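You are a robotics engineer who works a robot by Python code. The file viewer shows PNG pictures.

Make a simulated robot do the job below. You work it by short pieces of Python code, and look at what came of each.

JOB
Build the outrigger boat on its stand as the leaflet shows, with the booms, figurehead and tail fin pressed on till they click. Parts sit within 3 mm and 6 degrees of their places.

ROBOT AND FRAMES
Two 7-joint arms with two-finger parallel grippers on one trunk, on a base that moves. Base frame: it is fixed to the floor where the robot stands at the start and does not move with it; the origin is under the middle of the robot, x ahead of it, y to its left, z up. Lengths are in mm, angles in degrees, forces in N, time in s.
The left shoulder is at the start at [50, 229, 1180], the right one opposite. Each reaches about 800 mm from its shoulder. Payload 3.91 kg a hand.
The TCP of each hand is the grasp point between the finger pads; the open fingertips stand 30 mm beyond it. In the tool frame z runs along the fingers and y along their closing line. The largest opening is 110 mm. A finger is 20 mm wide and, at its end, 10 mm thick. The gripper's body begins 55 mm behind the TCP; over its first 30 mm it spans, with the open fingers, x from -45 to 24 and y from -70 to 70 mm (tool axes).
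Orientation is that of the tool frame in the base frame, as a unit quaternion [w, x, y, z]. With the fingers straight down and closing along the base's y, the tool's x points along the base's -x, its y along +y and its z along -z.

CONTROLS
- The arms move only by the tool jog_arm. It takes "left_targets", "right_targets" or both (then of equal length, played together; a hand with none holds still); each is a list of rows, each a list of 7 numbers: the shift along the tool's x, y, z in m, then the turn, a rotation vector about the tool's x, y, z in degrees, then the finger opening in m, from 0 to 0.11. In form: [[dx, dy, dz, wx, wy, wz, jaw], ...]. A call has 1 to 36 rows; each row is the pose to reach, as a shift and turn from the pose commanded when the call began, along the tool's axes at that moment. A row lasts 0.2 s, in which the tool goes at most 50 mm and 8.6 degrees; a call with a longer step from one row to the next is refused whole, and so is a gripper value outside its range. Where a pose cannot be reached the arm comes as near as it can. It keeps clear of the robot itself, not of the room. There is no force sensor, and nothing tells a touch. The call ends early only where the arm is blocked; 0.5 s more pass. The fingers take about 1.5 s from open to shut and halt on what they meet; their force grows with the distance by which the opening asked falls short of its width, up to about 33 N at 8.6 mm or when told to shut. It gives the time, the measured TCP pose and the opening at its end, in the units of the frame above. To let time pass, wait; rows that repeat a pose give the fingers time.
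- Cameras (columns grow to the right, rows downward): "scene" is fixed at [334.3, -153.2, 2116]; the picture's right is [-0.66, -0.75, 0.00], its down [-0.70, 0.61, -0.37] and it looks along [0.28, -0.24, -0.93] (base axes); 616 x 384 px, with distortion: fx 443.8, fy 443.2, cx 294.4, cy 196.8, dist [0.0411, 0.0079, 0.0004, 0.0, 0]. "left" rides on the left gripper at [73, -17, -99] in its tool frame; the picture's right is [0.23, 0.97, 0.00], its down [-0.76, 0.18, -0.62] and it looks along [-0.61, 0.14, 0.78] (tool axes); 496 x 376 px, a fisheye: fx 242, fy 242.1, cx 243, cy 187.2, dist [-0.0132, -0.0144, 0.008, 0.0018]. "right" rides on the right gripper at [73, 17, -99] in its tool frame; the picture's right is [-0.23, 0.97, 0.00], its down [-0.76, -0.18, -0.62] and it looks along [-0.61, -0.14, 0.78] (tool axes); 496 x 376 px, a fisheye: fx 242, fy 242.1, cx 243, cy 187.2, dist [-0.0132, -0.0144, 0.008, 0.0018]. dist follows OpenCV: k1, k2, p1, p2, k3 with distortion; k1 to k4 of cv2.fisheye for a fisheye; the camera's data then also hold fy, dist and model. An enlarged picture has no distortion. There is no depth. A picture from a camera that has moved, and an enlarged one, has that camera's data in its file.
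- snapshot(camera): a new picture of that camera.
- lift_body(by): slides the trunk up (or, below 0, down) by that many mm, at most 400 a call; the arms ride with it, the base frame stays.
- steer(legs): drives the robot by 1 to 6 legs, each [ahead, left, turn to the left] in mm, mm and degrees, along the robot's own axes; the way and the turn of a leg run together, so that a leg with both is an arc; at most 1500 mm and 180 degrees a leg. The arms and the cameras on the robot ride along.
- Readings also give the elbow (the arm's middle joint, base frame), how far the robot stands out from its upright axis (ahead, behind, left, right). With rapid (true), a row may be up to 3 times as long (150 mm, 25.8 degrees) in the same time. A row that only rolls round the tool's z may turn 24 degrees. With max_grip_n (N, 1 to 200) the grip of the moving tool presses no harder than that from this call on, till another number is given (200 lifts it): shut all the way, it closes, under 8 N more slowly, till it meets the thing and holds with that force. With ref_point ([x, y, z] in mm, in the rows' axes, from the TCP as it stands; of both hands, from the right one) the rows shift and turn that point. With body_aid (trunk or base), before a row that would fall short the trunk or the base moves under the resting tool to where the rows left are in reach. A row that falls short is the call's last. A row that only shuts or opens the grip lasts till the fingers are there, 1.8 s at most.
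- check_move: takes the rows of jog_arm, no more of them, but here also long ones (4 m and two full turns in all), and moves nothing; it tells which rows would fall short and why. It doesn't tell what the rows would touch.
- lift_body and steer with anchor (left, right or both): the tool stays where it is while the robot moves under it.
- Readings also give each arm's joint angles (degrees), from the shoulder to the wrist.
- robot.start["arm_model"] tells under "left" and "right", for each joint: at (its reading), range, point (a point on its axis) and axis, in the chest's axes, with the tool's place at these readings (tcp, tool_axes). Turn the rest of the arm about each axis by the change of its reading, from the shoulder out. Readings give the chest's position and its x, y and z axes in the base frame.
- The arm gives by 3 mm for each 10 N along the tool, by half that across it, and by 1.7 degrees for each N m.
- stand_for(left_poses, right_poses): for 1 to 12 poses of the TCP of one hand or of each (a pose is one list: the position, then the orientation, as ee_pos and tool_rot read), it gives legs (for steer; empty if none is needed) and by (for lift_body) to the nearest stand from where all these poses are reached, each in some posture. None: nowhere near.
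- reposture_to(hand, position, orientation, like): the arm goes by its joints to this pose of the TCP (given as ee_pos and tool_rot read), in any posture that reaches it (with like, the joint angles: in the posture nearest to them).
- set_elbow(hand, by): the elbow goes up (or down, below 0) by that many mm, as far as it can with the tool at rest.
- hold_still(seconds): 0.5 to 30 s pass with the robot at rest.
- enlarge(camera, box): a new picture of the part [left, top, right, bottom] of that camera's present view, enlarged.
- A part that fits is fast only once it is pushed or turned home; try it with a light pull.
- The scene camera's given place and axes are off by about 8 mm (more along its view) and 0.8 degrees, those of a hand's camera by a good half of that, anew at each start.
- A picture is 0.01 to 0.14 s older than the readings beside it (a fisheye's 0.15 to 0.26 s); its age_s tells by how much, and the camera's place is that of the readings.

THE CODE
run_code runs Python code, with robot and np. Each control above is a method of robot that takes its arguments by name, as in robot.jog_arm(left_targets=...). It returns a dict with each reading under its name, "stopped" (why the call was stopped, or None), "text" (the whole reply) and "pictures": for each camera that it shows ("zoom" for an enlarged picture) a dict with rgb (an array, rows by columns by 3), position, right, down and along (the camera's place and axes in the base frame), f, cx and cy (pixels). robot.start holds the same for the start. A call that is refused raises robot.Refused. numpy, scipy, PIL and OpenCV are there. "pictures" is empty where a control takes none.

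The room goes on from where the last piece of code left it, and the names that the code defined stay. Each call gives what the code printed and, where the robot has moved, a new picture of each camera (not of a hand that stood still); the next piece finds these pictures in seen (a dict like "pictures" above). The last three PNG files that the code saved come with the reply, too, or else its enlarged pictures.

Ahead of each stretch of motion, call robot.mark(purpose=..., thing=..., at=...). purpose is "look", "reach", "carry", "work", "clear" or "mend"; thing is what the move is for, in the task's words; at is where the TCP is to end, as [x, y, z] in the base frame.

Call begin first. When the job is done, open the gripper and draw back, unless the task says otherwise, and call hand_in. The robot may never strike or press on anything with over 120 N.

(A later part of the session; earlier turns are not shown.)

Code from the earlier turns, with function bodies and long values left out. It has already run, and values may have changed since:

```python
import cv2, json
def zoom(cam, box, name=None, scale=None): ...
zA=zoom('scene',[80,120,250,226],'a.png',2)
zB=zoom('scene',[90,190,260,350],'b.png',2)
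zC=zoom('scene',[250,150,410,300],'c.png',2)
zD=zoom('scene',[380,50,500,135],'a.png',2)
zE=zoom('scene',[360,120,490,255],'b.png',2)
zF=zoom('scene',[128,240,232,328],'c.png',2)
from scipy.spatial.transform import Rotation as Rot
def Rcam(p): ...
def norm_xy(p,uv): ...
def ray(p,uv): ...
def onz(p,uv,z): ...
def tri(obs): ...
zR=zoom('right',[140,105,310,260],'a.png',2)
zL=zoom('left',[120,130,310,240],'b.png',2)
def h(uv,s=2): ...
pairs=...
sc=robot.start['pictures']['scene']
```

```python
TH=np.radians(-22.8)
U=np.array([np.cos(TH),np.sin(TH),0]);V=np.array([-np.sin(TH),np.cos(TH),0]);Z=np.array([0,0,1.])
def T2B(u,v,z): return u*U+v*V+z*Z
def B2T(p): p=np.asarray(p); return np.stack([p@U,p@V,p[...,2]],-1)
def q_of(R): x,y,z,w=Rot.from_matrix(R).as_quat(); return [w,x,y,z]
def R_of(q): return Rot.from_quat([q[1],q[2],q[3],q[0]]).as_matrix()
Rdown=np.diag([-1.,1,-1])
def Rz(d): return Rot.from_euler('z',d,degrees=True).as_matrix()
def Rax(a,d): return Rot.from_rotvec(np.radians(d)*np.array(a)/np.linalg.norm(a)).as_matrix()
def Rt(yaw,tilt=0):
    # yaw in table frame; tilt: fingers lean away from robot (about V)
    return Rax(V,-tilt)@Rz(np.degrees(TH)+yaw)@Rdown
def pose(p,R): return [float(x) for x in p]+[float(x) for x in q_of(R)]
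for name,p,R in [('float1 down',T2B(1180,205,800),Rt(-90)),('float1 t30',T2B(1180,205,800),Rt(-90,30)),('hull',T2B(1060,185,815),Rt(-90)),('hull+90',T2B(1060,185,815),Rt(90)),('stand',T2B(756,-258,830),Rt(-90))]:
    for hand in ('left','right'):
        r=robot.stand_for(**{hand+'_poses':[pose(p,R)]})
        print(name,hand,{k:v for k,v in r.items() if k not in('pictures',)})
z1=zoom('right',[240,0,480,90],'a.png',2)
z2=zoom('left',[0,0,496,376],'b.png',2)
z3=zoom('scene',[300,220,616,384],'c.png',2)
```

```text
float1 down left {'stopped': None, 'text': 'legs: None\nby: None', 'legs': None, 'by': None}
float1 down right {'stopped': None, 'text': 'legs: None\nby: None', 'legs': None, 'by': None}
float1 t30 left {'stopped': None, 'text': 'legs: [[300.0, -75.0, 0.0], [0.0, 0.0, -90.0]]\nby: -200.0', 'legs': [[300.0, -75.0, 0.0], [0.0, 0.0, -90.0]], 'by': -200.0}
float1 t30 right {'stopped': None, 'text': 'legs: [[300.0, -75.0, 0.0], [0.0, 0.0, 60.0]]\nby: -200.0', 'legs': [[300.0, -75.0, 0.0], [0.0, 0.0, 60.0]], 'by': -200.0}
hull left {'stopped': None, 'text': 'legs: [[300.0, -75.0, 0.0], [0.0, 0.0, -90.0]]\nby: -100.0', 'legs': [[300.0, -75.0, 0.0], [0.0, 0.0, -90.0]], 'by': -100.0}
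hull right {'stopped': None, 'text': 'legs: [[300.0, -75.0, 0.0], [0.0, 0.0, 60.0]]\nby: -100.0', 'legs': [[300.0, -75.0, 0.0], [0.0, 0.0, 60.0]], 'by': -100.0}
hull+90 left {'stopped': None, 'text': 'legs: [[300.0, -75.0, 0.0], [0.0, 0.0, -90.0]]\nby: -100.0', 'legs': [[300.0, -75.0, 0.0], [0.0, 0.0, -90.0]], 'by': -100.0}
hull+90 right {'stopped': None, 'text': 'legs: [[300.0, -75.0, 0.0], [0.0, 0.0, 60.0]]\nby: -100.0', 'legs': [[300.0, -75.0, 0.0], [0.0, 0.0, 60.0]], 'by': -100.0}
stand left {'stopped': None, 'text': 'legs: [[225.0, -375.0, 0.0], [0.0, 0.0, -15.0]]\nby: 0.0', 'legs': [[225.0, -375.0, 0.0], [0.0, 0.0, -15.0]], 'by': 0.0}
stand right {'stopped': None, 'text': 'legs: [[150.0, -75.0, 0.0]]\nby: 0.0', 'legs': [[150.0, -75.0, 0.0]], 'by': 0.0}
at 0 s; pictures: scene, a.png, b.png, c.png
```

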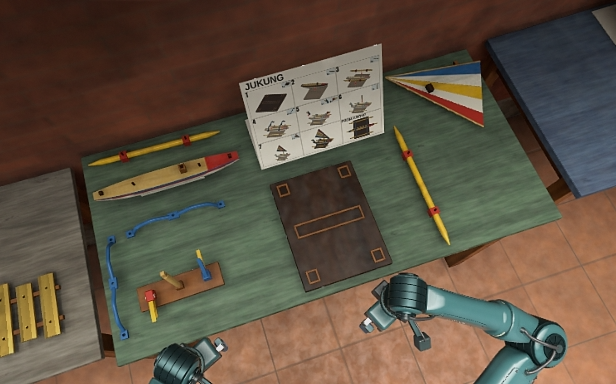

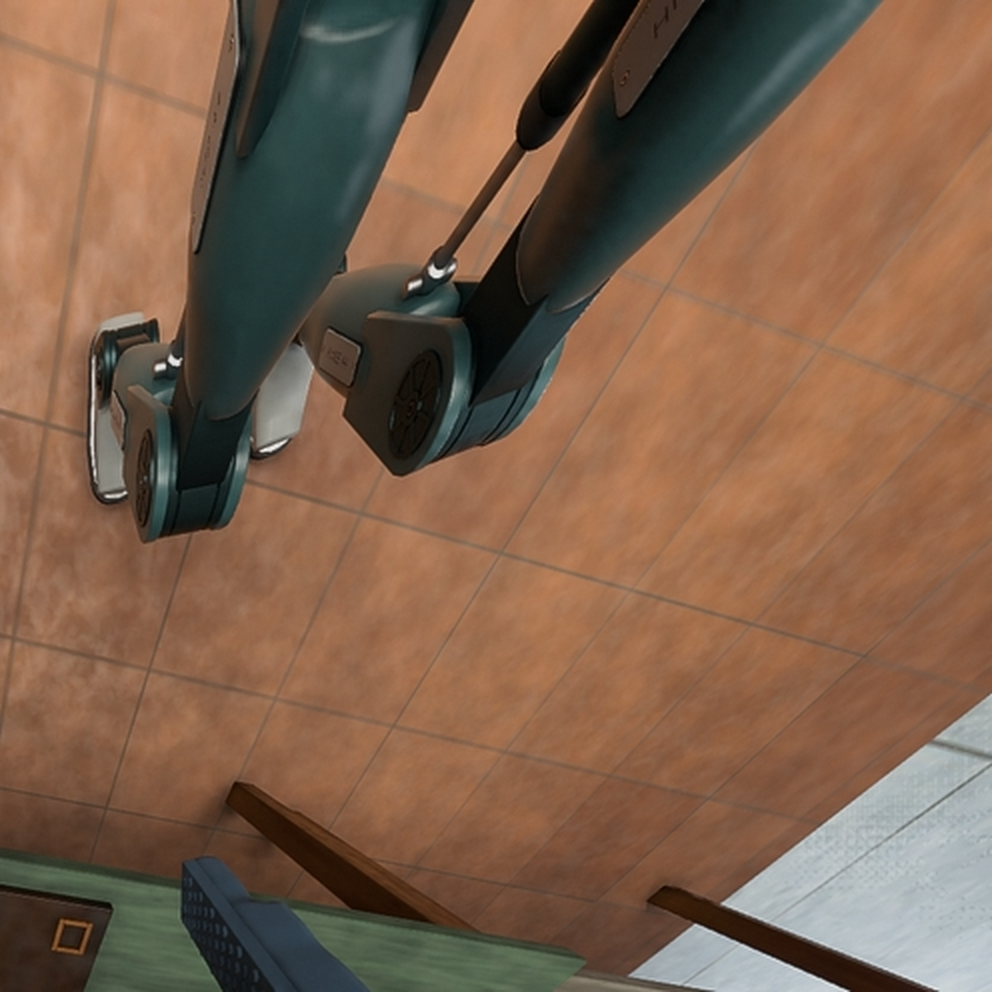

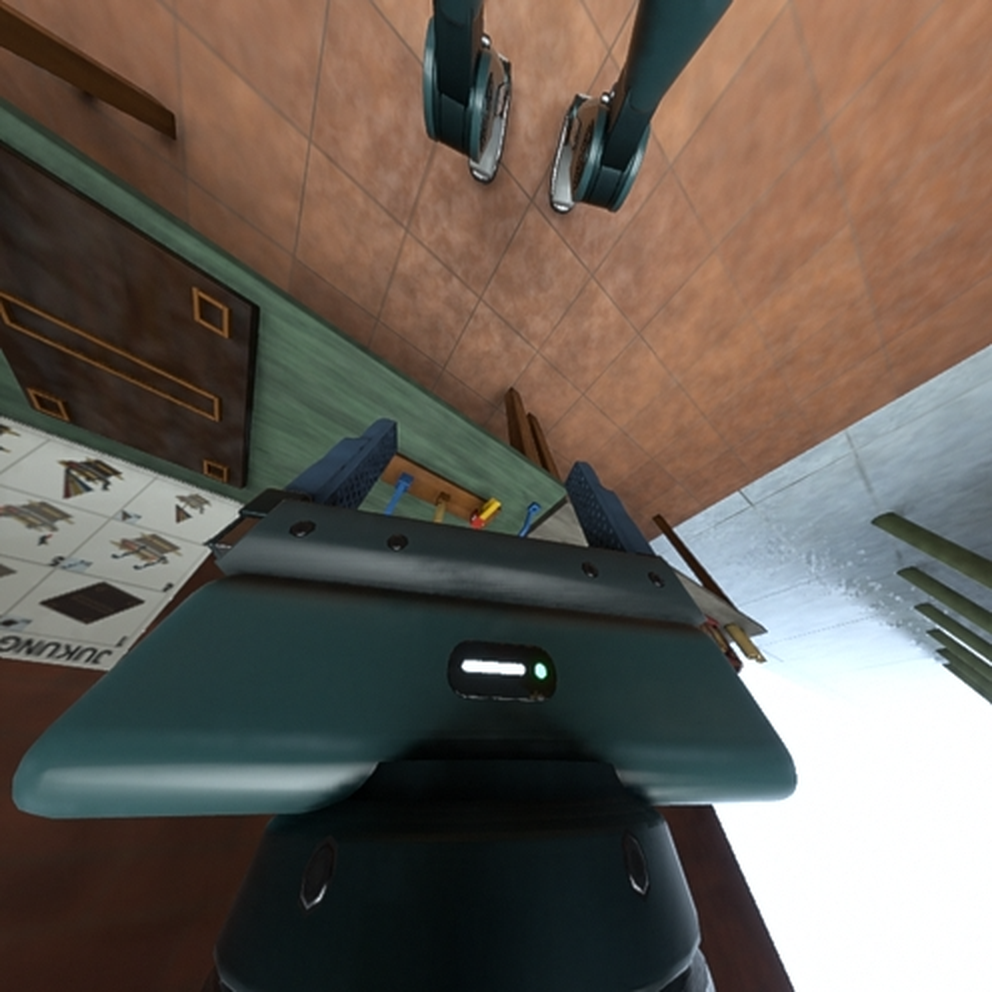

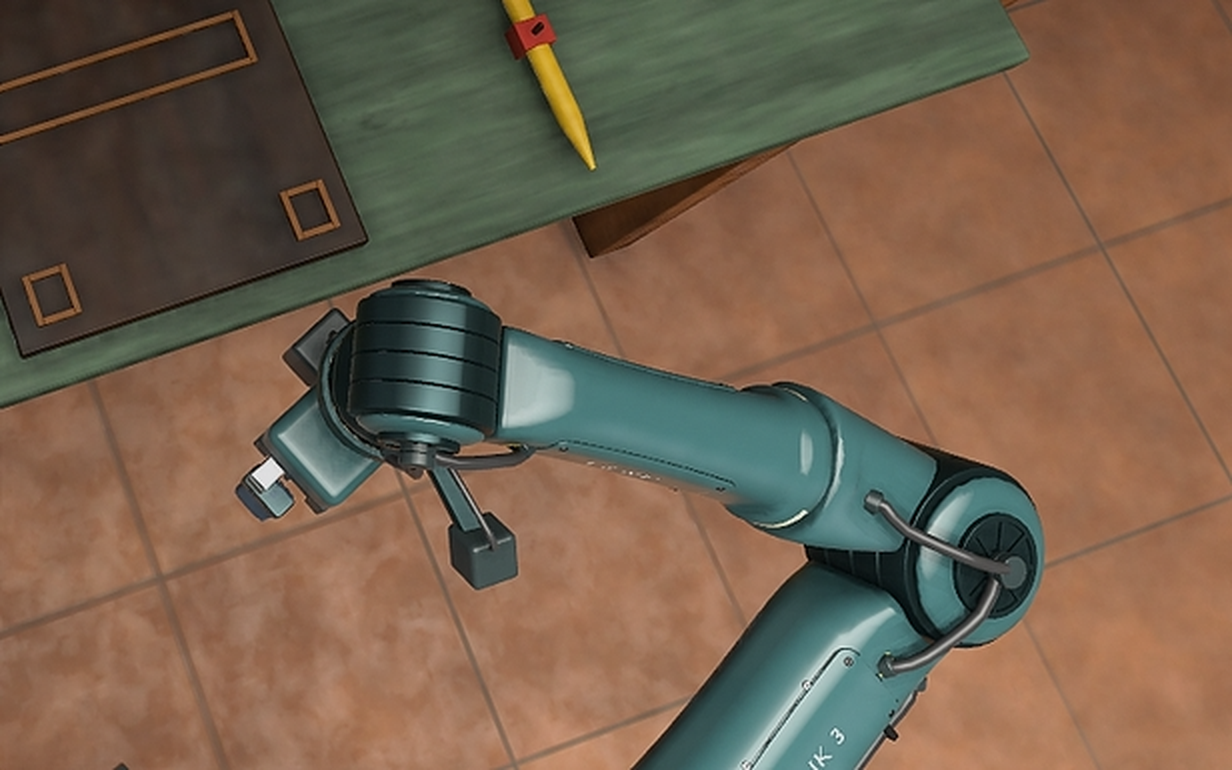

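```python
zS1=zoom('scene',[256,155,406,300])
zL1=zoom('left',[0,30,90,190],'a.png',2)
print({k:v for k,v in zL1.items() if k!='rgb'})
zS2=zoom('scene',[180,230,616,384],'b.png',2)
zR2=zoom('right',[60,0,400,150],'c.png',2)
```

```text
{'position': array([ 393.5,  -21.1, 1181.1]), 'right': array([-0.23,  0.97,  0.  ]), 'down': array([0.76, 0.18, 0.62]), 'along': array([ 0.61,  0.14, -0.78]), 'f': 229.3, 'cx': 491.6, 'cy': 491.6, 'age_s': 0.234}
at 0 s; pictures: a.png, b.png, c.png
```

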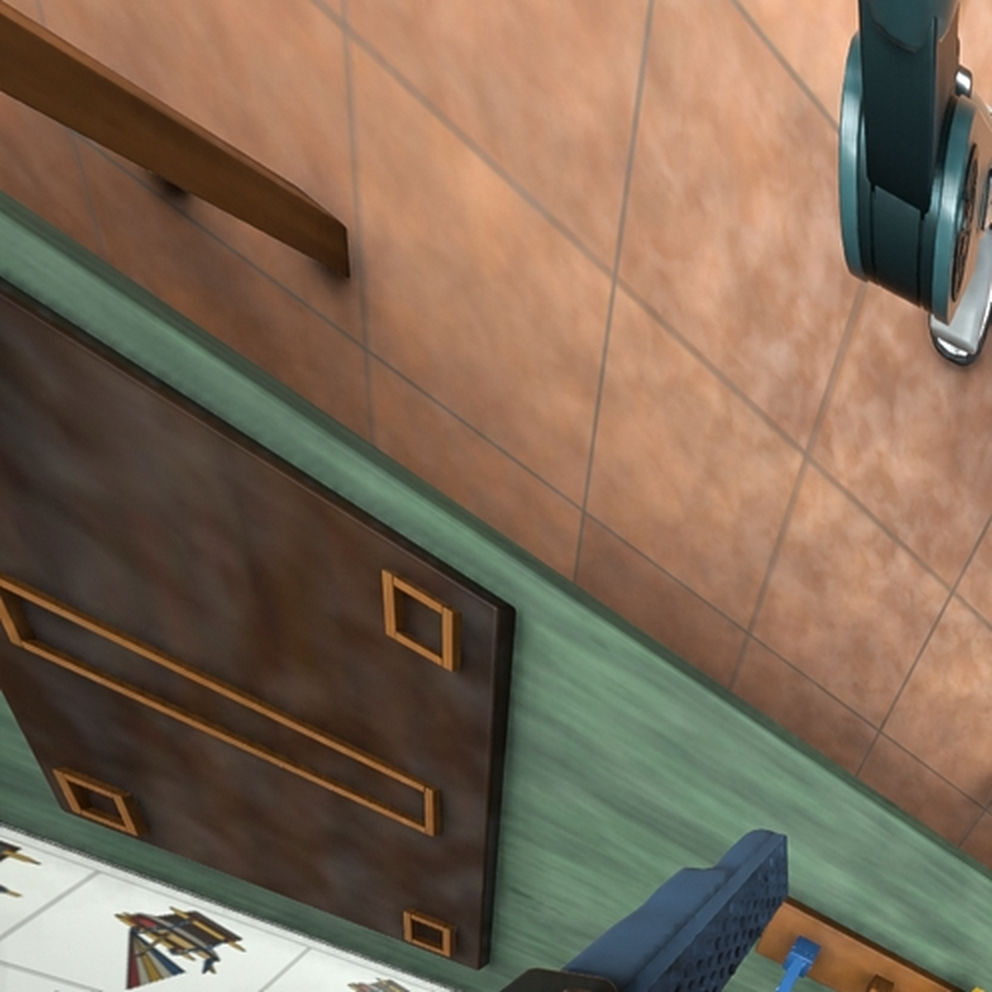

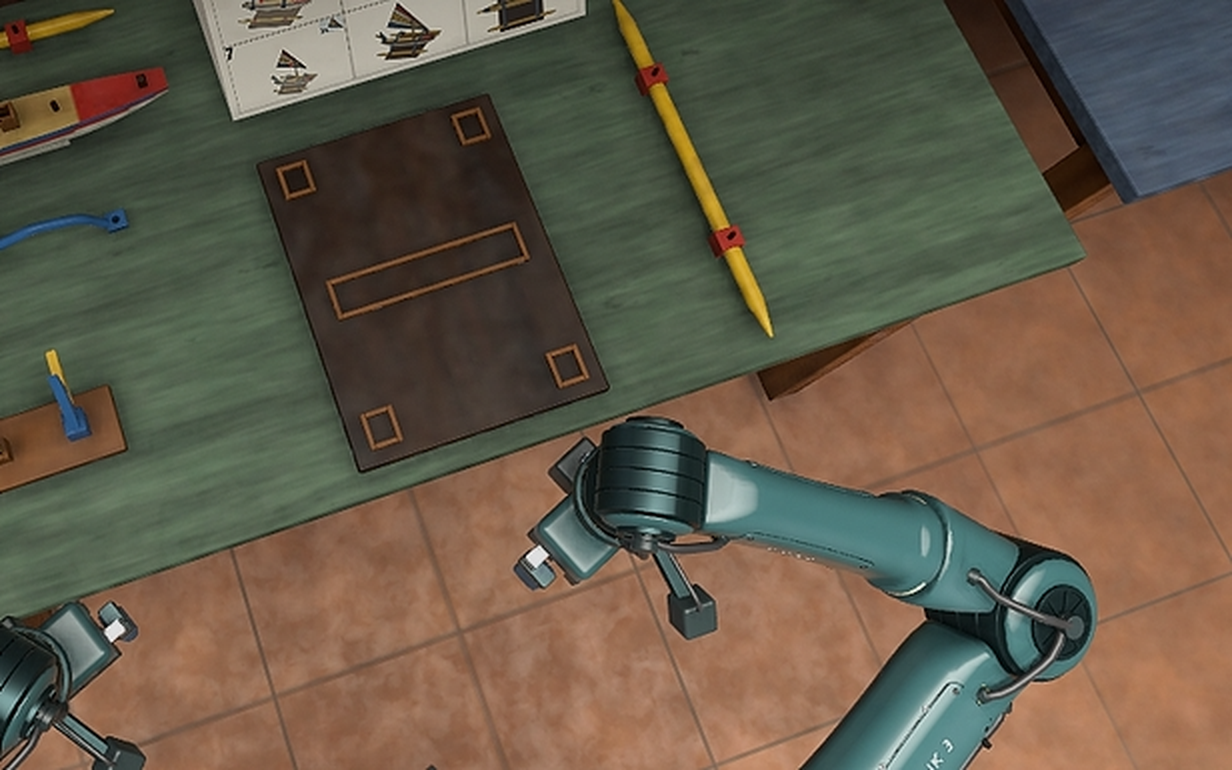

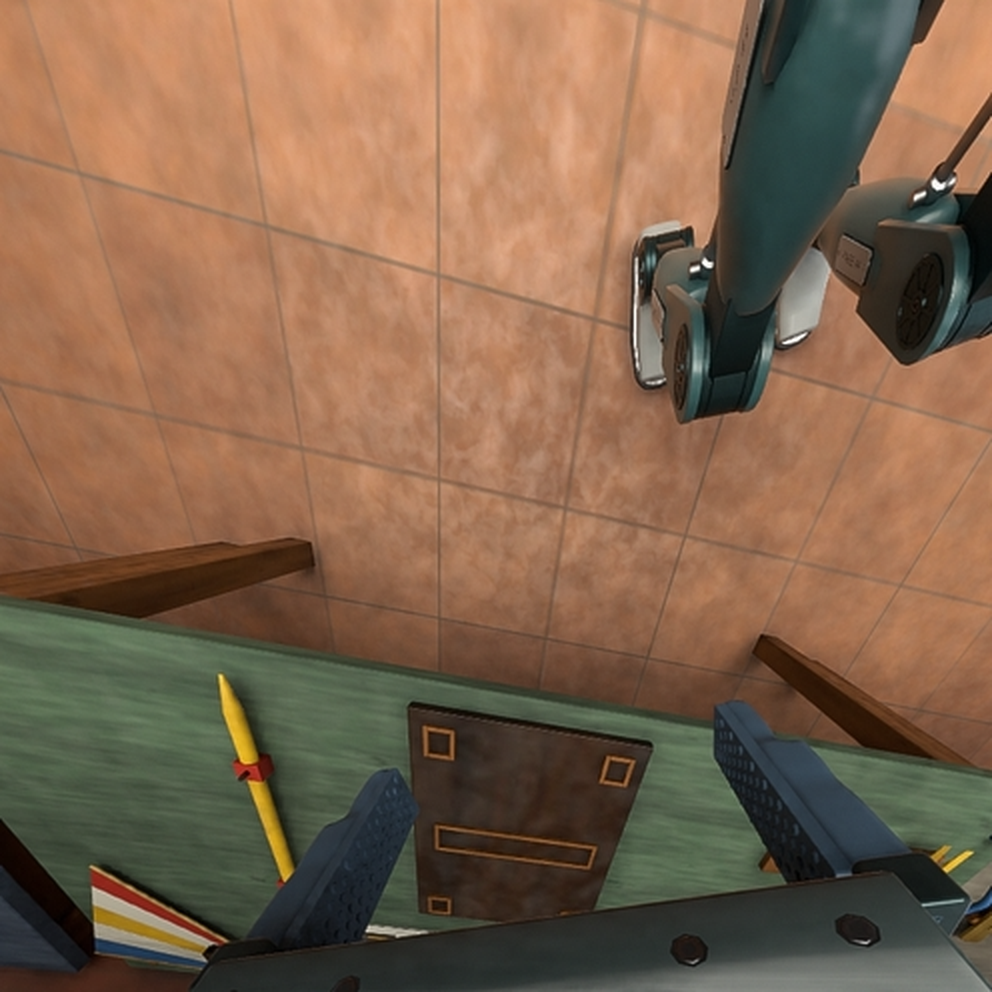

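```python
floor_obs={'S':(zS2,'scene',[(462,632),(273,697),(976,449),(1139,392),(715,765)]),
'R':(zR2,'right',[(439,275),(439,480),(267,226),(303,447),(80,174),(155,413),(596,320),(566,508),(686,536),(797,562),(875,398),(547,637),(439,617),(650,657)]),
'L':(zL1,'left',[(616,278),(805,454),(366,349),(583,511),(749,635),(882,730),(950,589),(345,30)])}
for k,(p,c,l) in floor_obs.items():
    print(k); print(B2T(onz(p,h(l),0)))
```

```text
S
[[  410.8   -247.27     0.  ]
 [  412.94    63.3      0.  ]
 [  413.75 -1156.3      0.  ]
 [  413.2  -1464.2      0.  ]
 [  111.33  -544.68     0.  ]]
R
[[   70.5   -524.22     0.  ]
 [  370.73  -528.97     0.  ]
 [   66.66  -825.6      0.  ]
 [  363.72  -827.34     0.  ]
 [   64.21 -1124.86     0.  ]
 [  359.87 -1128.84     0.  ]
 [   74.68  -223.37     0.  ]
 [  372.46  -229.44     0.  ]
 [  377.22    74.23     0.  ]
 [  382.14   375.11     0.  ]
 [   80.44   381.65     0.  ]
 [  670.44  -231.07     0.  ]
 [  668.56  -533.68     0.  ]
 [  674.9     75.22     0.  ]]
L
[[ 370.31 -538.4     0.  ]
 [ 371.55 -244.38    0.  ]
 [ 670.21 -843.9     0.  ]
 [ 672.16 -542.78    0.  ]
 [ 674.23 -241.13    0.  ]
 [ 668.44   61.78    0.  ]
 [ 372.77   53.49    0.  ]
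 [ 372.45 -842.53    0.  ]]
at 0 s; pictures: none, as the robot has not moved
```

```python
class P_(dict):
    __getattr__=dict.__getitem__
PAR={};PRI={}
def par(name,val,sig=None):
    if name not in PAR: PAR[name]=np.atleast_1d(np.array(val,float)).copy()
    PRI[name]=(np.atleast_1d(np.array(val,float)).copy(),None if sig is None else np.broadcast_to(np.array(sig,float),np.atleast_1d(val).shape).copy())
par('c_scene',np.zeros(6),[6,6,10,.6,.6,.6]);par('c_left',np.zeros(6),[3,3,4,.35,.35,.35]);par('c_right',np.zeros(6),[3,3,4,.35,.35,.35])
def tagv(p,cam,vid=None):
    p['cam']=cam;p['vid']=vid;p['R0']=Rcam(p)
    if vid is not None and 'v_'+vid not in PAR: par('v_'+vid,np.zeros(6),[.35,.35,.35,.07,.07,.07])
    return p
def campose(p,P=None):
    P=PAR if P is None else P
    c=P['c_'+p['cam']].copy()
    if p['vid'] is not None: c=c+P['v_'+p['vid']]
    return p['position']+p['R0']@c[:3], p['R0']@cv2.Rodrigues(np.radians(c[3:]))[0]
def proj(p,X,P=None):
    o,R=campose(p,P); Y=(np.atleast_2d(X)-o)@R
    if p.get('model')=='fisheye':
        r=np.hypot(Y[:,0],Y[:,1]);t=np.arctan2(r,Y[:,2]);k=p['dist'];td=t*(1+k[0]*t**2+k[1]*t**4+k[2]*t**6+k[3]*t**8)
        return Y[:,:2]/np.maximum(r,1e-9)[:,None]*td[:,None]*[p['f'],p['fy']]+[p['cx'],p['cy']]
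    n=Y[:,:2]/Y[:,2:]
    if p.get('model')=='radial':
        r2=(n**2).sum(1,keepdims=True);n=n*(1+p['dist'][0]*r2+p['dist'][1]*r2**2)
    return n*p['f']+[p['cx'],p['cy']]
def cray(p,uv):
    o,R=campose(p);n=norm_xy(p,uv);d=np.c_[n,np.ones(len(n))]@R.T
    return o,d/np.linalg.norm(d,axis=1,keepdims=True)
def conz(p,uv,z):
    o,d=cray(p,uv);return o+d*((z-o[2])/d[:,2:3])
def ctri(obs):
    A=np.zeros((3,3));b=np.zeros(3);L=[]
    for p,uv in obs:
        o,d=cray(p,uv);d=d[0];M=np.eye(3)-np.outer(d,d);A+=M;b+=M@o;L.append((M,o))
    X=np.linalg.solve(A,b)
    return X,[round(float(np.linalg.norm(M@(X-o))),2) for M,o in L]
OBS={}  # name -> (residual function of P, names of params used)
def addpts(name,p,fn,uv,uses,sig=0.6):
    uv=np.atleast_2d(np.array(uv,float))
    OBS[name]=(lambda P:((proj(p,fn(P),P)-uv)/sig).ravel(), set(uses)|{'c_'+p['cam']}|({'v_'+p['vid']} if p['vid'] else set()))
def solve(free=None,only=None,show=True,loss='soft_l1'):
    obs={k:v for k,v in OBS.items() if only is None or any(k.startswith(o) for o in only)}
    names=sorted(set().union(*[v[1] for v in obs.values()]))
    if free is not None: names=[n for n in names if any(n.startswith(f) for f in free)]
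    obs={k:v for k,v in obs.items() if v[1]&set(names)}
    idx={};i=0
    for n in names: idx[n]=slice(i,i+len(PAR[n]));i+=len(PAR[n])
    P=dict(PAR)
    for it in range(12):
        H=np.zeros((i,i));g=np.zeros(i)
        for k,(f,us) in obs.items():
            r=f(P);w=1/np.sqrt(1+(r/1.5)**2) if it>1 else np.ones_like(r)
            cols=[];J=[]
            for n in us:
                if n in idx:
                    for j in range(len(P[n])):
                        Q=dict(P);v=P[n].copy();v[j]+=1e-3;Q[n]=v
                        J.append((f(Q)-r)/1e-3);cols.append(idx[n].start+j)
            J=np.array(J).T;H[np.ix_(cols,cols)]+=J.T@(J*w[:,None]);g[cols]+=J.T@(w*r)
        for n in names:
            m,s=PRI[n];s=np.full(len(m),1e3) if s is None else s
            ii=np.arange(idx[n].start,idx[n].stop);H[ii,ii]+=1/s**2;g[ii]+=(P[n]-m)/s**2
        dx=-np.linalg.solve(H,g)
        for n in names: P[n]=P[n]+dx[idx[n]]
        if it>2 and np.abs(dx).max()<5e-3: break
    PAR.update(P);sd=np.sqrt(np.diag(np.linalg.inv(H)))
    if show:
        for n in names:
            if show is True or any(n.startswith(s) for s in show): print(n,PAR[n],'+-',sd[idx[n]])
        print({k:round(float(np.sqrt(np.mean(f(PAR)**2))),2) for k,(f,us) in obs.items()})
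for p in (zA,zB,zC,zD,zE,zF,zS1,zS2,sc): tagv(p,'scene')
for p in (zR,zR2): tagv(p,'right','R0')
for p in (zL,zL1): tagv(p,'left','L0')
def obj(pose4,pts):  # pose4: u,v,z,yaw in table frame -> base coords
    pts=np.atleast_2d(np.array(pts,float));a=np.radians(pose4[3]);c,s=np.cos(a),np.sin(a)
    uu=pose4[0]+c*pts[:,0]-s*pts[:,1];vv=pose4[1]+s*pts[:,0]+c*pts[:,1]
    return np.outer(uu,U)+np.outer(vv,V)+np.outer(pose4[2]+pts[:,2],Z)
par('floor',[372,-235,0,0],[100,100,0.01,5]);par('pitch',[300.],10)
for k,(p,c,l) in floor_obs.items():
    ij=np.round((B2T(onz(p,h(l),0))[:,:2]-[372,-235])/300)
    addpts('floor'+k,p,lambda P,ij=ij:obj(P['floor'],np.c_[ij*P['pitch'][0],np.zeros(len(ij))]),h(l),['floor','pitch'],0.7)
# stand: rim tops at z=0; sq centre (a,b), sq outer half (c,d), slot outer half (e,f)
par('stand',[756,-258,790,0]);par('stand_d',[137,105,20,17,23,110])
def stand_pts(P):
    a,b,c,d,e,f=P['stand_d'];L=[]
    for (cu,cv,hu,hv) in [(-a,-b,c,d),(0,0,e,f),(-a,b,c,d),(a,-b,c,d),(a,b,c,d)]:
        L+=[(cu-hu,cv-hv,0),(cu-hu,cv+hv,0),(cu+hu,cv+hv,0),(cu+hu,cv-hv,0)]
    return obj(P['stand'],L)
addpts('standS',zC,stand_pts,h([a for a,b in pairs]+[(412,226),(360,242),(342,187),(395,171)]),['stand','stand_d'])
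addpts('standR',zR,lambda P:stand_pts(P)[:16],h([b for a,b in pairs]),['stand','stand_d'])
addpts('standL',zL1,lambda P:stand_pts(P)[[8,9,10,11,5,6,17,18,19,16,13,14]],h([(384,571),(451,609),(450,669),(385,633),(432,790),(432,834),(446,929),(447,955),(404,938),(404,911),(122,796),(133,836)]),['stand','stand_d'],0.8)
solve()
```

```text
c_left [ 1.82  5.48 -1.48  0.02  0.18  0.26] +- [2.36 2.17 2.82 0.14 0.17 0.19]
c_right [-1.66 -3.33 -0.19  0.08  0.12 -0.39] +- [2.27 2.1  2.75 0.14 0.17 0.19]
c_scene [ 5.61 -0.68 20.93 -1.36  0.12  0.27] +- [2.96 3.24 5.24 0.13 0.15 0.22]
floor [ 369.76 -233.59   -0.     -0.26] +- [3.67 3.2  0.01 0.23]
pitch [300.17] +- [0.72]
stand [ 716.09 -244.84  823.33   -0.31] +- [3.01 2.74 2.69 0.23]
stand_d [139.7   99.88  18.47  16.52  21.55 105.38] +- [0.69 0.47 0.15 0.13 0.27 0.53]
v_L0 [ 0.02  0.07 -0.01  0.    0.01  0.01] +- [0.35 0.35 0.35 0.07 0.07 0.07]
v_R0 [-0.02 -0.05 -0.    0.    0.   -0.02] +- [0.35 0.35 0.35 0.07 0.07 0.07]
{'floorS': 0.9, 'floorR': 0.69, 'floorL': 1.07, 'standS': 0.72, 'standR': 0.73, 'standL': 0.95}
at 0 s; pictures: none, as the robot has not moved
```

```python
def show(n,X): print(n,B2T(X[0]) if isinstance(X,tuple) else B2T(X),X[1] if isinstance(X,tuple) else '')
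show('boom2 end',ctri([(zB,h((372,693))),(zL,h((849,574)))]))
show('fig beak',ctri([(zF,h((378,716))),(zL,h((683,546)))]))
show('fig beak2',ctri([(zF,h((410,706))),(zL,h((663,533)))]))
show('rack NL',ctri([(zF,h((285,624))),(zL,h((682,578)))]))
show('rack FR',ctri([(zF,h((943,191))),(zL,h((87,428)))]))
show('plate NL',ctri([(zC,h((492,724))),(zR,h((905,318)))]))
show('plate NR',ctri([(zC,h((935,577))),(zR,h((130,191)))]))
show('float2 tip',ctri([(zE,h((757,711))),(zR2,h((221,676)))]))
show('sail corner',ctri([(zD,h((1010,692))),(zR2,h((91,867)))]))
zt=805
for n,(p,uv,z) in dict(tNR=(zS2,(1085,257),zt),tN=(zS2,(233,548),zt),tFL=(zA,(13,275),zt),tL=(zB,(329,768),zt),tFR=(zD,(850,0),zt),
  deckSa=(zA,(96,529),zt+50),deckSb=(zA,(106,580),zt+50),deckBa=(zA,(1129,226),zt+50),deckBb=(zA,(1143,275),zt+50),
  pegA=(zA,(391,470),zt+50),pegF=(zA,(861,332),zt+50),keelA=(zA,(445,556),zt),keelB=(zA,(897,420),zt),
  f1a=(zA,(65,331),zt+15),f1b=(zA,(1007,84),zt+15),f1pA=(zA,(309,254),zt+30),f1pB=(zA,(760,136),zt+30),
  f2pA=(zE,(523,191),zt+30),f2pB=(zE,(673,515),zt+30),
  b1a=(zB,(398,209),zt+10),b1m=(zB,(603,121),zt+35),b1b=(zB,(831,67),zt+10),b2a=(zB,(308,238),zt+10),b2m=(zB,(318,448),zt+35),b2b=(zB,(372,693),zt+10),
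  leafL=(zC,(266,100),zt),leafR=(zE,(386,73),zt),sock=(zD,(528,340),zt+40),stip=(zD,(126,245),zt+20),sblue=(zD,(974,107),zt+20),sred=(zD,(1010,692),zt+20)).items():
    show(n,conz(p,h(uv),z)[0])
```

```text
boom2 end [593.98 400.25 812.51] [0.66, 0.66]
fig beak [592.94 308.13 857.39] [0.78, 0.78]
fig beak2 [592.85 298.59 856.42] [0.98, 0.98]
rack NL [638.59 342.57 811.7 ] [0.9, 0.9]
rack FR [707.82 105.24 814.02] [1.15, 1.15]
plate NL [ 544.94 -110.87  814.66] [0.77, 0.77]
plate NR [ 543.54 -377.35  815.1 ] [0.1, 0.1]
float2 tip [ 538.32 -554.79  821.43] [0.51, 0.51]
sail corner [ 863.75 -831.12  816.91] [0.8, 0.8]
tNR [ 513.3  -914.74  805.  ] 
tN [514.68  31.34 805.  ] 
tFL [1173.71  428.02  805.  ] 
tL [562.95 433.26 805.  ] 
tFR [1163.79 -920.56  805.  ] 
deckSa [1016.07  396.73  855.  ] 
deckSb [992.4  396.61 855.  ] 
deckBa [1014.2   -45.54  855.  ] 
deckBb [990.04 -44.82 855.  ] 
pegA [1003.32  276.11  855.  ] 
pegF [1002.33   75.43  855.  ] 
keelA [982.11 274.   805.  ] 
keelB [981.91  74.79 805.  ] 
f1a [1130.37  405.71  820.  ] 
f1b [1117.49  -13.89  820.  ] 
f1pA [1124.43  294.48  835.  ] 
f1pB [1118.3   95.7  835. ] 
f2pA [ 845.12 -554.66  835.  ] 
f2pB [ 646.47 -553.45  835.  ] 
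b1a [872.93 328.69 815.  ] 
b1m [878.59 191.19 840.  ] 
b1b [877.9   50.12 815.  ] 
b2a [872.25 384.86 815.  ] 
b2m [735.21 394.39 840.  ] 
b2b [593.98 398.92 815.  ] 
leafL [ 952.54 -104.13  805.  ] 
leafR [ 950.56 -522.93  805.  ] 
sock [1039.86 -713.9   845.  ] 
stip [1136.6 -599.7  825. ] 
sblue [1091.77 -929.26  825.  ] 
sred [ 860.2  -826.68  825.  ]
at 0 s; pictures: none, as the robot has not moved
```

```python
rows=set()
for uu in (900,950,1000,1040,1080,1121):
    for vv in (195,0,-245,-500):
        for hand in ('left',):
            r=robot.stand_for(**{hand+'_poses':[pose(T2B(uu,vv,838),Rt(-90))]})
            if r['legs']:
                l=r['legs'];t=B2T(np.array([l[0][0],l[0][1],0.]));hd=sum(x[2] for x in l)-np.degrees(TH)
                print(uu,vv,hand,'axis',t[:2],'edge gap',round(514-t[0]),'head',round(hd),'by',r['by'])
            else: print(uu,vv,hand,None)
tagv(z2,'left','L0');tagv(z1,'right','R0')
show('kneeR',ctri([(zR2,h((720,418))),(z2,h((455,150)))]))
print(ctri([(zR2,h((720,418))),(z2,h((455,150)))]), ctri([(zR2,h((652,388))),(z2,h((483,181)))]),ctri([(zR2,h((793,345))),(z2,h((562,210)))]))
```

```text
900 195 left axis [363.75 -91.16] edge gap 150 head -7 by 0.0
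900 0 left axis [363.75 -91.16] edge gap 150 head -7 by -100.0
900 -245 left axis [ 341.73 -425.85] edge gap 172 head -7 by -100.0
900 -500 left axis [ 301.65 -524.05] edge gap 212 head -37 by 0.0
950 195 left axis [305.62  47.11] edge gap 208 head -37 by 0.0
950 0 left axis [ 294.61 -120.23] edge gap 219 head -37 by -100.0
950 -245 left axis [ 312.66 -356.71] edge gap 201 head -37 by 0.0
950 -500 left axis [ 301.65 -524.05] edge gap 212 head -37 by -100.0
1000 195 left axis [305.62  47.11] edge gap 208 head -67 by -100.0
1000 0 left axis [305.62  47.11] edge gap 208 head -67 by -100.0
1000 -245 left axis [ 283.6  -287.57] edge gap 230 head -67 by -100.0
1000 -500 left axis [ 312.66 -356.71] edge gap 201 head -67 by -100.0
1040 195 left axis [305.62  47.11] edge gap 208 head -67 by -100.0
1040 0 left axis [305.62  47.11] edge gap 208 head -67 by -100.0
1040 -245 left axis [ 312.66 -356.71] edge gap 201 head -67 by -100.0
1040 -500 left axis [ 301.65 -524.05] edge gap 212 head -67 by -100.0
1080 195 left axis [305.62  47.11] edge gap 208 head -67 by -100.0
1080 0 left axis [305.62  47.11] edge gap 208 head -67 by -100.0
1080 -245 left axis [ 312.66 -356.71] edge gap 201 head -67 by -100.0
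1080 -500 left axis [ 301.65 -524.05] edge gap 212 head -67 by -100.0
1121 195 left None
1121 0 left None
1121 -245 left None
1121 -500 left None
kneeR [227.47 -56.06 463.25] [0.9, 0.9]
(array([ 187.97, -139.83,  463.25]), [0.9, 0.9]) (array([  83.66, -131.19,  -43.54]), [5.66, 5.66]) (array([ 92.07, 138.9 ,   0.74]), [3.74, 3.74])
at 0 s; pictures: scene
```

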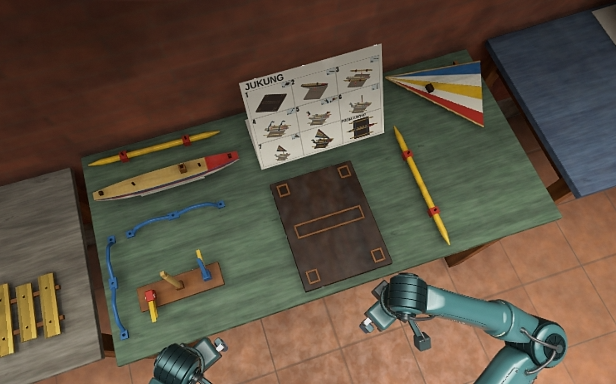

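```python
AM=robot.start['arm_model']
def fk(hand,q):
    m=AM[hand];R=np.eye(3);t=np.zeros(3);pts=[];axs=[]
    for i in range(7):
        a=np.array(m['axis'][i]);a=a/np.linalg.norm(a);p=np.array(m['point'][i])
        pts.append(R@p+t);axs.append(R@a)
        Ri=cv2.Rodrigues(a*np.radians(q[i]-m['at'][i]))[0]
        t=t+R@(p-Ri@p);R=R@Ri
    return R@np.array(m['tcp'])+t,R@np.array(m['tool_axes']).T,np.array(pts),np.array(axs)
def ik(hand,p,R,q0,w=0.02):
    rg=np.array(AM[hand]['range']);mid=rg.mean(1);hw=(rg[:,1]-rg[:,0])/2;q=np.clip(np.array(q0,float),rg[:,0]+1,rg[:,1]-1)
    for it in range(150):
        x,Rr,pts,axs=fk(hand,q)
        e=np.r_[p-x,200*Rot.from_matrix(R@Rr.T).as_rotvec()]
        J=np.r_[np.cross(axs,x-pts).T,200*axs.T]*np.pi/180
        Ji=J.T@np.linalg.inv(J@J.T+0.05*np.eye(6))
        s=(q-mid)/hw
        dq=Ji@e+(np.eye(7)-Ji@J)@(-4*s**7)*(it<120)
        n=np.abs(dq).max()
        if n>10:dq*=10/n
        q=np.clip(q+dq,rg[:,0]+.5,rg[:,1]-.5)
        if n<0.02:break
    x,Rr,pts,axs=fk(hand,q)
    err=np.linalg.norm(np.r_[p-x,200*Rot.from_matrix(R@Rr.T).as_rotvec()])
    return q,err,np.minimum(q-rg[:,0],rg[:,1]-q).min(),pts[3]
def test(hand,stand,poses,q0=None):
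    u0,v0,hd,cz=stand;Rc=Rz(np.degrees(TH)+hd);c=T2B(u0,v0,cz)
    q=np.array(AM[hand]['at']) if q0 is None else q0;prev=None
    for name,p,R in poses:
        pl=Rc.T@(T2B(*p)-c);Rl=Rc.T@R
        x0,R0,_,_=fk(hand,q);rv=Rot.from_matrix(Rl@R0.T).as_rotvec()
        for s in (.25,.5,.75,1): q,err,mg,el=ik(hand,x0+(pl-x0)*s,Rot.from_rotvec(rv*s).as_matrix()@R0,q)
        print(f'{name:10s} err {err:5.1f} margin {mg:4.0f}',np.round(q),'elbow',np.round(B2T(Rc@el+c)))
    return q
for st in [(310,60,-60,1100),(310,60,-70,1080)]:
    print(st)
    test('left',st,[('pre',(700,200,1080),Rt(-60)),('hull',(1000,175,870),Rt(-90)),('hullplace',(716,-245,880),Rt(-90)),('f1',(1121,195,838),Rt(-92)),('f1 t8',(1121,195,838),Rt(-92,8)),('f1place',(856,-245,850),Rt(-90,8))])
st=(310,-170,-30,1150);print(st)
test('left',st,[('b1',(877,190,860),Rt(-90)),('b1place',(716,-345,900),Rt(0)),('b2',(733,393,860),Rt(0)),('b2place',(716,-145,900),Rt(0)),('fig',(673,310,870),Rt(0)),('figplace',(716,-445,920),Rt(90))])
test('right',st,[('f2',(746,-554,838),Rt(0)),('f2place',(576,-245,850),Rt(90))]);
test('right',st,[('f2',(746,-554,838),Rt(0)),('f2place',(576,-245,850),Rt(-90))]);
```

```text
(310, 60, -60, 1100)
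pre        err   9.1 margin    0 [  87.  143.  -42.  140.  -50.  114. -172.] elbow [ 582.  437. 1127.]
hull       err 206.5 margin    0 [  89.  108.  -97.   87.  -90.   82. -172.] elbow [ 756.  347. 1099.]
hullplace  err   0.0 margin   18 [  92.   45.  -97.  101.  -90.   84. -154.] elbow [ 828.   32. 1104.]
f1         err 309.2 margin    0 [  67.   83.  -82.   36.  -80.   79. -172.] elbow [ 825.  237. 1080.]
f1 t8      err 280.7 margin    0 [  47.   91.  -66.   51.  -81.   68. -172.] elbow [ 810.  272. 1096.]
f1place    err   7.5 margin    0 [  93.   48. -106.   83.  -94.   77. -172.] elbow [ 832.   48. 1107.]
(310, 60, -70, 1080)
pre        err  84.3 margin    0 [  93.  146.  -37.  135.  -45.  114. -172.] elbow [ 626.  390. 1083.]
hull       err 222.0 margin    0 [  90.  124.  -93.   89.  -90.   86. -172.] elbow [ 742.  329. 1080.]
hullplace  err   0.0 margin   21 [  89.   62.  -91.  111.  -91.   89. -151.] elbow [ 846.   26. 1077.]
f1         err 315.8 margin    0 [ 108.  100. -114.   40.  -87.   83. -172.] elbow [ 821.  227. 1061.]
f1 t8      err 290.5 margin    0 [  98.  107. -105.   54.  -90.   74. -172.] elbow [ 802.  261. 1065.]
f1place    err   0.0 margin    1 [  90.   66.  -97.   94.  -99.   84. -171.] elbow [ 850.   52. 1077.]
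(310, -170, -30, 1150)
b1         err 263.4 margin    0 [  81.   97. -101.   90.  -89.   70. -172.] elbow [ 607.  281. 1149.]
b1place    err   0.0 margin   34 [ 89.  23. -99.  98. -93.  81. -75.] elbow [ 773.  -54. 1140.]
b2         err  71.3 margin    0 [  93.  126. -109.   84.  -90.   73. -172.] elbow [ 456.  313. 1136.]
b2place    err   0.0 margin   14 [  75.   62.  -87.  130. -101.   87.  -82.] elbow [ 736.  154. 1110.]
fig        err  19.1 margin    0 [  75.  136. -105.  111.  -89.   62. -172.] elbow [ 406.  304. 1199.]
figplace   err   0.0 margin   28 [ 90.   5. -98.  73. -87.  82.   8.] elbow [ 739. -148. 1149.]
f2         err   0.1 margin    6 [  81.   18.  -99.   61.  -92.   76. -166.] elbow [ 459. -607. 1101.]
f2place    err  51.4 margin    0 [ 100.   -6. -118.  110.  -90.   60. -172.] elbow [ 528. -500. 1192.]
f2         err   0.1 margin    6 [  81.   18.  -99.   61.  -92.   76. -166.] elbow [ 459. -607. 1101.]
f2place    err   0.0 margin   24 [  81.    1. -104.  110. -103.   80.   -9.] elbow [ 511. -533. 1096.]
at 0 s; pictures: none, as the robot has not moved
```

```python
for st in [(310,60,-60,1100),(310,60,-67,1060),(310,100,-67,1080)]:
    print(st)
    test('left',st,[('pre',(800,150,1080),Rt(30)),('hull',(1000,175,870),Rt(90)),('hullplace',(716,-245,880),Rt(90)),('f1',(1121,195,838),Rt(88)),('f1 t8',(1121,195,838),Rt(88,8)),('f1place',(856,-245,850),Rt(90,8))])
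for st in [(310,-170,-30,1150),(330,-150,-20,1150)]:
  print(st)
  q=test('left',st,[('pre',(700,-50,1000),Rt(90)),('b1',(877,190,860),Rt(90)),('b1place',(716,-345,900),Rt(0)),('b1place180',(716,-345,900),Rt(180))])
  test('left',st,[('pre',(700,-50,1000),Rt(90)),('b2',(733,393,860),Rt(179)),('b2place',(716,-145,900),Rt(180)),('fig',(673,310,870),Rt(180)),('figplace',(716,-445,920),Rt(270)),('fin',(673,150,870),Rt(180)),('finplace',(716,-45,920),Rt(270))],q)
  test('right',st,[('f2',(746,-554,838),Rt(0)),('f2place',(576,-245,850),Rt(-90))]);
```

```text
(310, 60, -60, 1100)
pre        err   0.0 margin   11 [ 61. 136. -42. 125. -58.  98. -89.] elbow [ 640.  399. 1216.]
hull       err   0.0 margin   37 [ 41. 110. -68.  87. -72.  67. -53.] elbow [ 765.  326. 1172.]
hullplace  err   0.0 margin   29 [ 89.  45. -94. 101. -92.  86.  26.] elbow [ 828.   33. 1093.]
f1         err   0.0 margin   32 [ 68.  82. -82.  34. -80.  80. -81.] elbow [ 827.  231. 1079.]
f1 t8      err   0.0 margin   46 [ 58.  90. -76.  50. -81.  69. -73.] elbow [ 811.  270. 1094.]
f1place    err   0.0 margin   32 [  84.   49.  -93.   83. -101.   83.    6.] elbow [ 833.   53. 1077.]
(310, 60, -67, 1060)
pre        err   0.0 margin    4 [ 68. 143. -41. 121. -55. 108. -92.] elbow [ 637.  380. 1165.]
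hull       err   0.0 margin   26 [ 53. 121. -78.  88. -70.  71. -57.] elbow [ 750.  314. 1151.]
hullplace  err   0.0 margin   25 [ 92.  57. -91. 108. -89.  90.  29.] elbow [ 842.   28. 1067.]
f1         err   0.0 margin   33 [ 60.  95. -77.  39. -75.  82. -82.] elbow [ 825.  228. 1067.]
f1 t8      err   0.0 margin   44 [ 44. 103. -73.  54. -67.  66. -76.] elbow [ 809.  253. 1102.]
f1place    err   0.0 margin   24 [  82.   62.  -83.   92. -102.   91.    7.] elbow [ 847.   55. 1040.]
(310, 100, -67, 1080)
pre        err   0.0 margin    8 [ 64. 139. -41. 124. -56. 103. -85.] elbow [ 662.  406. 1193.]
hull       err   0.0 margin   30 [ 48. 117. -75.  90. -71.  68. -51.] elbow [ 769.  336. 1165.]
hullplace  err   0.0 margin   27 [ 91.  50. -93.  99. -90.  88.  26.] elbow [ 831.   33. 1082.]
f1         err   0.0 margin   35 [ 64.  92. -81.  41. -77.  80. -77.] elbow [ 831.  254. 1078.]
f1 t8      err   0.0 margin   48 [ 47.  99. -73.  55. -73.  66. -70.] elbow [ 818.  281. 1105.]
f1place    err   0.0 margin   28 [  84.   54.  -89.   82. -101.   87.    6.] elbow [ 837.   55. 1060.]
(310, -170, -30, 1150)
pre        err   0.0 margin    3 [104.  85. -94. 141. -82.  95.  -4.] elbow [ 661.  247. 1160.]
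b1         err   0.0 margin   47 [ 56.  97. -79.  90. -86.  68. -68.] elbow [ 613.  278. 1163.]
b1place    err   0.0 margin   34 [ 88.  23. -99.  98. -93.  81. -75.] elbow [ 773.  -54. 1139.]
b1place180 err 290.3 margin    0 [  92.   22. -103.   98.  -90.   77. -172.] elbow [ 773.  -57. 1156.]
pre        err   0.0 margin    3 [ 94.  85. -83. 141. -82.  96.  -4.] elbow [ 661.  246. 1155.]
b2         err   0.0 margin   27 [  54.  120. -101.   83.  -62.   52.  -19.] elbow [ 509.  301. 1229.]
b2place    err   0.0 margin   14 [  69.   62.  -80.  130. -103.   90.   97.] elbow [ 733.  155. 1095.]
fig        err   0.0 margin   16 [ 41. 131. -98. 111. -68.  38.  -4.] elbow [ 483.  280. 1291.]
figplace   err   9.4 margin    0 [  56.   -7.  -46.   73. -142.  114.  172.] elbow [ 669. -173.  992.]
fin        err   0.0 margin    8 [ 46. 125. -88. 136. -99.  48.  44.] elbow [ 500.  291. 1261.]
finplace   err   3.1 margin    0 [ 51.  85. -59. 138. -98.  87. 172.] elbow [ 657.  249. 1130.]
f2         err   0.1 margin    6 [  81.   18.  -99.   61.  -92.   76. -166.] elbow [ 459. -607. 1101.]
f2place    err   0.0 margin   24 [  81.    1. -104.  110. -103.   80.   -9.] elbow [ 511. -533. 1096.]
(330, -150, -20, 1150)
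pre        err   0.0 margin    8 [ 108.   64. -101.  136.  -80.   88.    1.] elbow [ 687.  250. 1196.]
b1         err   0.0 margin   40 [ 70.  82. -85.  91. -93.  75. -61.] elbow [ 615.  314. 1130.]
b1place    err   0.0 margin   28 [ 88.   5. -99.  85. -91.  81. -80.] elbow [ 750.  -50. 1138.]
b1place180 err   0.0 margin   28 [ 88.   5. -99.  85. -91.  81. 100.] elbow [ 750.  -50. 1138.]
pre        err   0.0 margin    8 [106.  64. -98. 136. -81.  89.   1.] elbow [ 688.  250. 1190.]
b2         err   0.0 margin   35 [ 55. 112. -90.  92. -76.  57.  -6.] elbow [ 480.  352. 1207.]
b2place    err   0.0 margin   22 [ 84.  43. -95. 122. -99.  85. 100.] elbow [ 747.  152. 1121.]
fig        err   0.0 margin   24 [ 50. 123. -89. 117. -85.  51.  13.] elbow [ 439.  343. 1246.]
figplace   err   1.9 margin    0 [  65.  -20.  -58.   55. -134.  106.  172.] elbow [ 661. -158. 1041.]
fin        err   0.0 margin    6 [  59.  108.  -87.  138. -104.   65.   53.] elbow [ 495.  353. 1192.]
finplace   err  12.1 margin    0 [  48.   59.  -52.  133. -105.  104.  172.] elbow [ 671.  245. 1044.]
f2         err   0.1 margin   13 [  80.   40.  -97.   80.  -95.   75. -159.] elbow [ 468. -639. 1106.]
f2place    err   0.0 margin   21 [  81.   14. -106.  123. -107.   80.    1.] elbow [ 561. -540. 1098.]
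at 0 s; pictures: none, as the robot has not moved
```

```python
from scipy.interpolate import PchipInterpolator
from scipy.spatial.transform import Slerp
S=dict(robot.start);NV=[0];JAW={'left':110.,'right':110.}
def upd(r):
    S.update({k:v for k,v in r.items() if k!='pictures'});NV[0]+=1
    if r.get('stopped'): print('STOPPED',r['stopped'])
    return r
def cur(hand): return np.array(S[hand+'_ee_pos'],float),R_of(S[hand+'_tool_rot'])
def yawtilt(R):
    Rt_=Rz(-np.degrees(TH))@R
    return np.degrees(np.arctan2(-Rt_[1,0],-Rt_[0,0])),np.degrees(Rt_[:2,2])
def st(hand=None):
    for hd in ([hand] if hand else ['left','right']):
        p,R=cur(hd);y,t=yawtilt(R)
        print(hd,B2T(p),'yaw %.2f'%y,'lean',t,'open',S[hd+'_opening'],'q',np.round(S[hd+'_joint angles']),'elbow',np.round(B2T(np.array(S[hd+'_elbow']))))
    x=S['robot x, y, heading'];c=B2T(np.array(S['chest position']));ax=S['chest axes'][0]
    print('chest',c,'head %.1f'%(x[2]-np.degrees(TH)),'t',S['clock'])
def mkrows(hand,wps,step=45,dstep=8.0,n=None,base=None,ease=True):
    # wps: (table pos, R, jaw mm or None)
    p0,R0=cur(hand) if base is None else base
    Ps=[p0]+[T2B(*w[0]) for w in wps];Rs=[R0]+[w[1] for w in wps];Js=[JAW[hand]]
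    for w in wps: Js.append(Js[-1] if len(w)<3 or w[2] is None else w[2])
    d=[max(np.linalg.norm(Ps[i+1]-Ps[i])/step,np.degrees(Rot.from_matrix(Rs[i].T@Rs[i+1]).magnitude())/dstep,1e-3) for i in range(len(wps))]
    s=np.r_[0,np.cumsum(d)];pf=PchipInterpolator(s,B2T(np.array(Ps)));sl=Slerp(s,Rot.from_matrix(np.array(Rs)))
    ss=np.linspace(0,s[-1],600);pp=pf(ss);rr=sl(ss)
    c=np.r_[0,np.cumsum(np.maximum(np.linalg.norm(np.diff(pp,axis=0),axis=1)/step,np.degrees((rr[:-1].inv()*rr[1:]).magnitude())/dstep)+1e-9)]
    N=n or int(np.ceil(c[-1]+(1.0 if ease and c[-1]>1.5 else 0)));N=max(N,1)
    w=np.ones(N)
    if ease and N>2: w[0]=.55;w[-1]=.45
    tt=np.interp(np.cumsum(w)/w.sum()*c[-1],c,ss);rows=[];prev=np.zeros(3)
    for t in tt:
        t=min(t,s[-1]);p=T2B(*pf(t));rv=Rot.from_matrix(R0.T@sl(t).as_matrix()).as_rotvec(degrees=True)
        a=np.linalg.norm(rv)
        if a>90 and np.linalg.norm(rv-prev)>90: rv=rv*(a-360)/a
        prev=rv
        rows.append([float(x) for x in np.r_[R0.T@(p-p0)/1000,rv,np.interp(t,s,Js)/1000]])
    return rows
def jog(hand,rows,**kw):
    r=upd(robot.jog_arm(**{hand+'_targets':rows},**kw));JAW[hand]=rows[-1][6]*1000
    if 'short' in r['text']: print(r['text'][:400])
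    return r
def go(hand,wps,step=45,dstep=8.0,check=True,**kw):
    rows=mkrows(hand,wps,step,dstep)
    if check:
        c=robot.check_move(**{hand+'_targets':rows})
        if 'short' in c['text'] and 'no row' not in c['text'].lower(): print('CHECK:',c['text']);return None
    r=jog(hand,rows,**kw);st(hand);return r
def mark(purpose,thing,p): robot.mark(purpose=purpose,thing=thing,at=[float(x) for x in T2B(*p)])
def arc(u,v,hd):
    c=np.array(S['chest position'][:2]);ax=S['chest axes'][0];h0=np.radians(S['robot x, y, heading'][2])
    d=T2B(u,v,0)[:2]-c;d=np.array([[np.cos(h0),np.sin(h0)],[-np.sin(h0),np.cos(h0)]])@d
    th=np.radians(hd)+TH-h0
    M=np.eye(2) if abs(th)<1e-4 else np.array([[np.sin(th),-(1-np.cos(th))],[1-np.cos(th),np.sin(th)]])/th
    a=np.linalg.solve(M,d);return [float(a[0]),float(a[1]),float(np.degrees(th))]
def snap(cam,box,name=None,scale=2):
    z=zoom(cam,box,name,scale)
    return tagv(z,cam,None if cam=='scene' else cam[0].upper()+str(NV[0]))
leg=arc(306,105,-66);print(leg)
mark('reach','hull',(1000,175,880))
r=upd(robot.steer(legs=[leg]));print(r['text']);st()
```

```text
[273.2823400386882, 233.75056663137966, -89.1]
clock: 4.3
left_ee_pos: [321.8, -494.4, 1082.5]
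left_tool_rot: [0.0, 0.704, 0.71, 0.0]
left_opening: 110.2
left_joint angles: [106.6, 11.6, -95.5, 82.1, -73.7, 90.2, -110.2]
left_elbow: [593.5, -371.6, 1266.9]
right_ee_pos: [-54.3, -323.9, 1119.0]
right_tool_rot: [0.0, 0.704, 0.71, 0.0]
right_opening: 110.2
right_joint angles: [46.6, 89.1, -18.2, 125.5, -73.1, 113.1, -140.5]
right_elbow: [-217.3, -101.1, 1187.6]
trunk travel left (down, up): [-400.0, 103.0]
robot x, y, heading: [321.7, -26.5, -89.3]
stands out: [512.0, 295.0, 332.0, 601.0]
chest position: [321.2, -25.9, 1179.7]
chest axes: [[0.0082, -1.0, 0.0001], [1.0, 0.0082, -0.0001], [0.0001, 0.0001, 1.0]]
cut short: leg 1
left [ 488.24 -331.07 1082.5 ] yaw -66.71 lean [0. 0.] open 110.2 q [ 107.   12.  -96.   82.  -74.   90. -110.] elbow [ 691. -113. 1267.]
right [  75.46 -319.63 1119.  ] yaw -66.71 lean [0. 0.] open 110.2 q [  47.   89.  -18.  126.  -73.  113. -140.] elbow [-161. -177. 1188.]
chest [ 306.14  100.59 1179.7 ] head -66.5 t 4.3
at 4 s; pictures: scene, right, left
```

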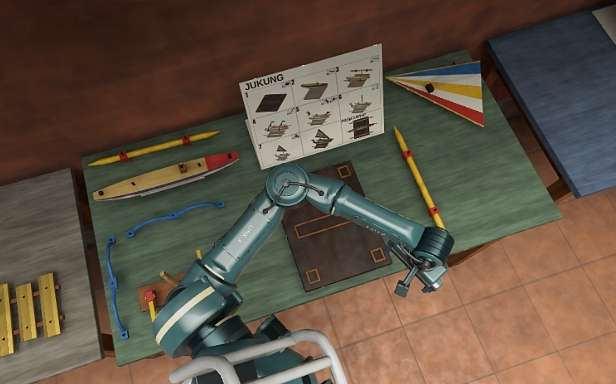

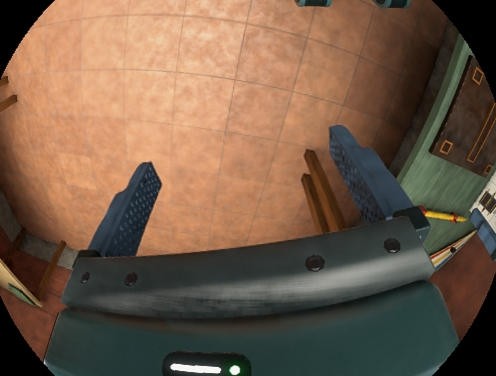

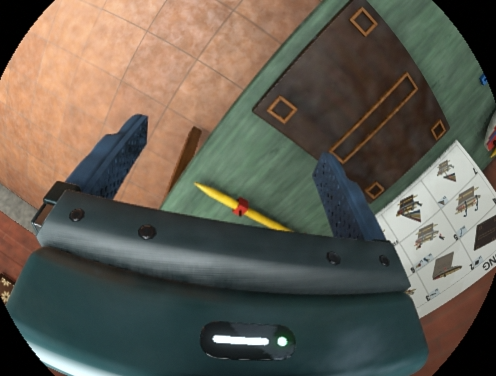

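```python
print(r['stopped'],[k for k in r.keys()])
a=snap('scene',[110,250,370,384],'a.png')
b=snap('left',[200,0,496,120],'b.png')
L1=snap('left',[240,0,460,210],'c.png')
```

```text
None ['stopped', 'text', 'clock', 'left_ee_pos', 'left_tool_rot', 'left_opening', 'left_joint angles', 'left_elbow', 'right_ee_pos', 'right_tool_rot', 'right_opening', 'right_joint angles', 'right_elbow', 'trunk travel left (down, up)', 'robot x, y, heading', 'stands out', 'chest position', 'chest axes', 'cut short', 'pictures']
at 4 s; pictures: a.png, b.png, c.png
```

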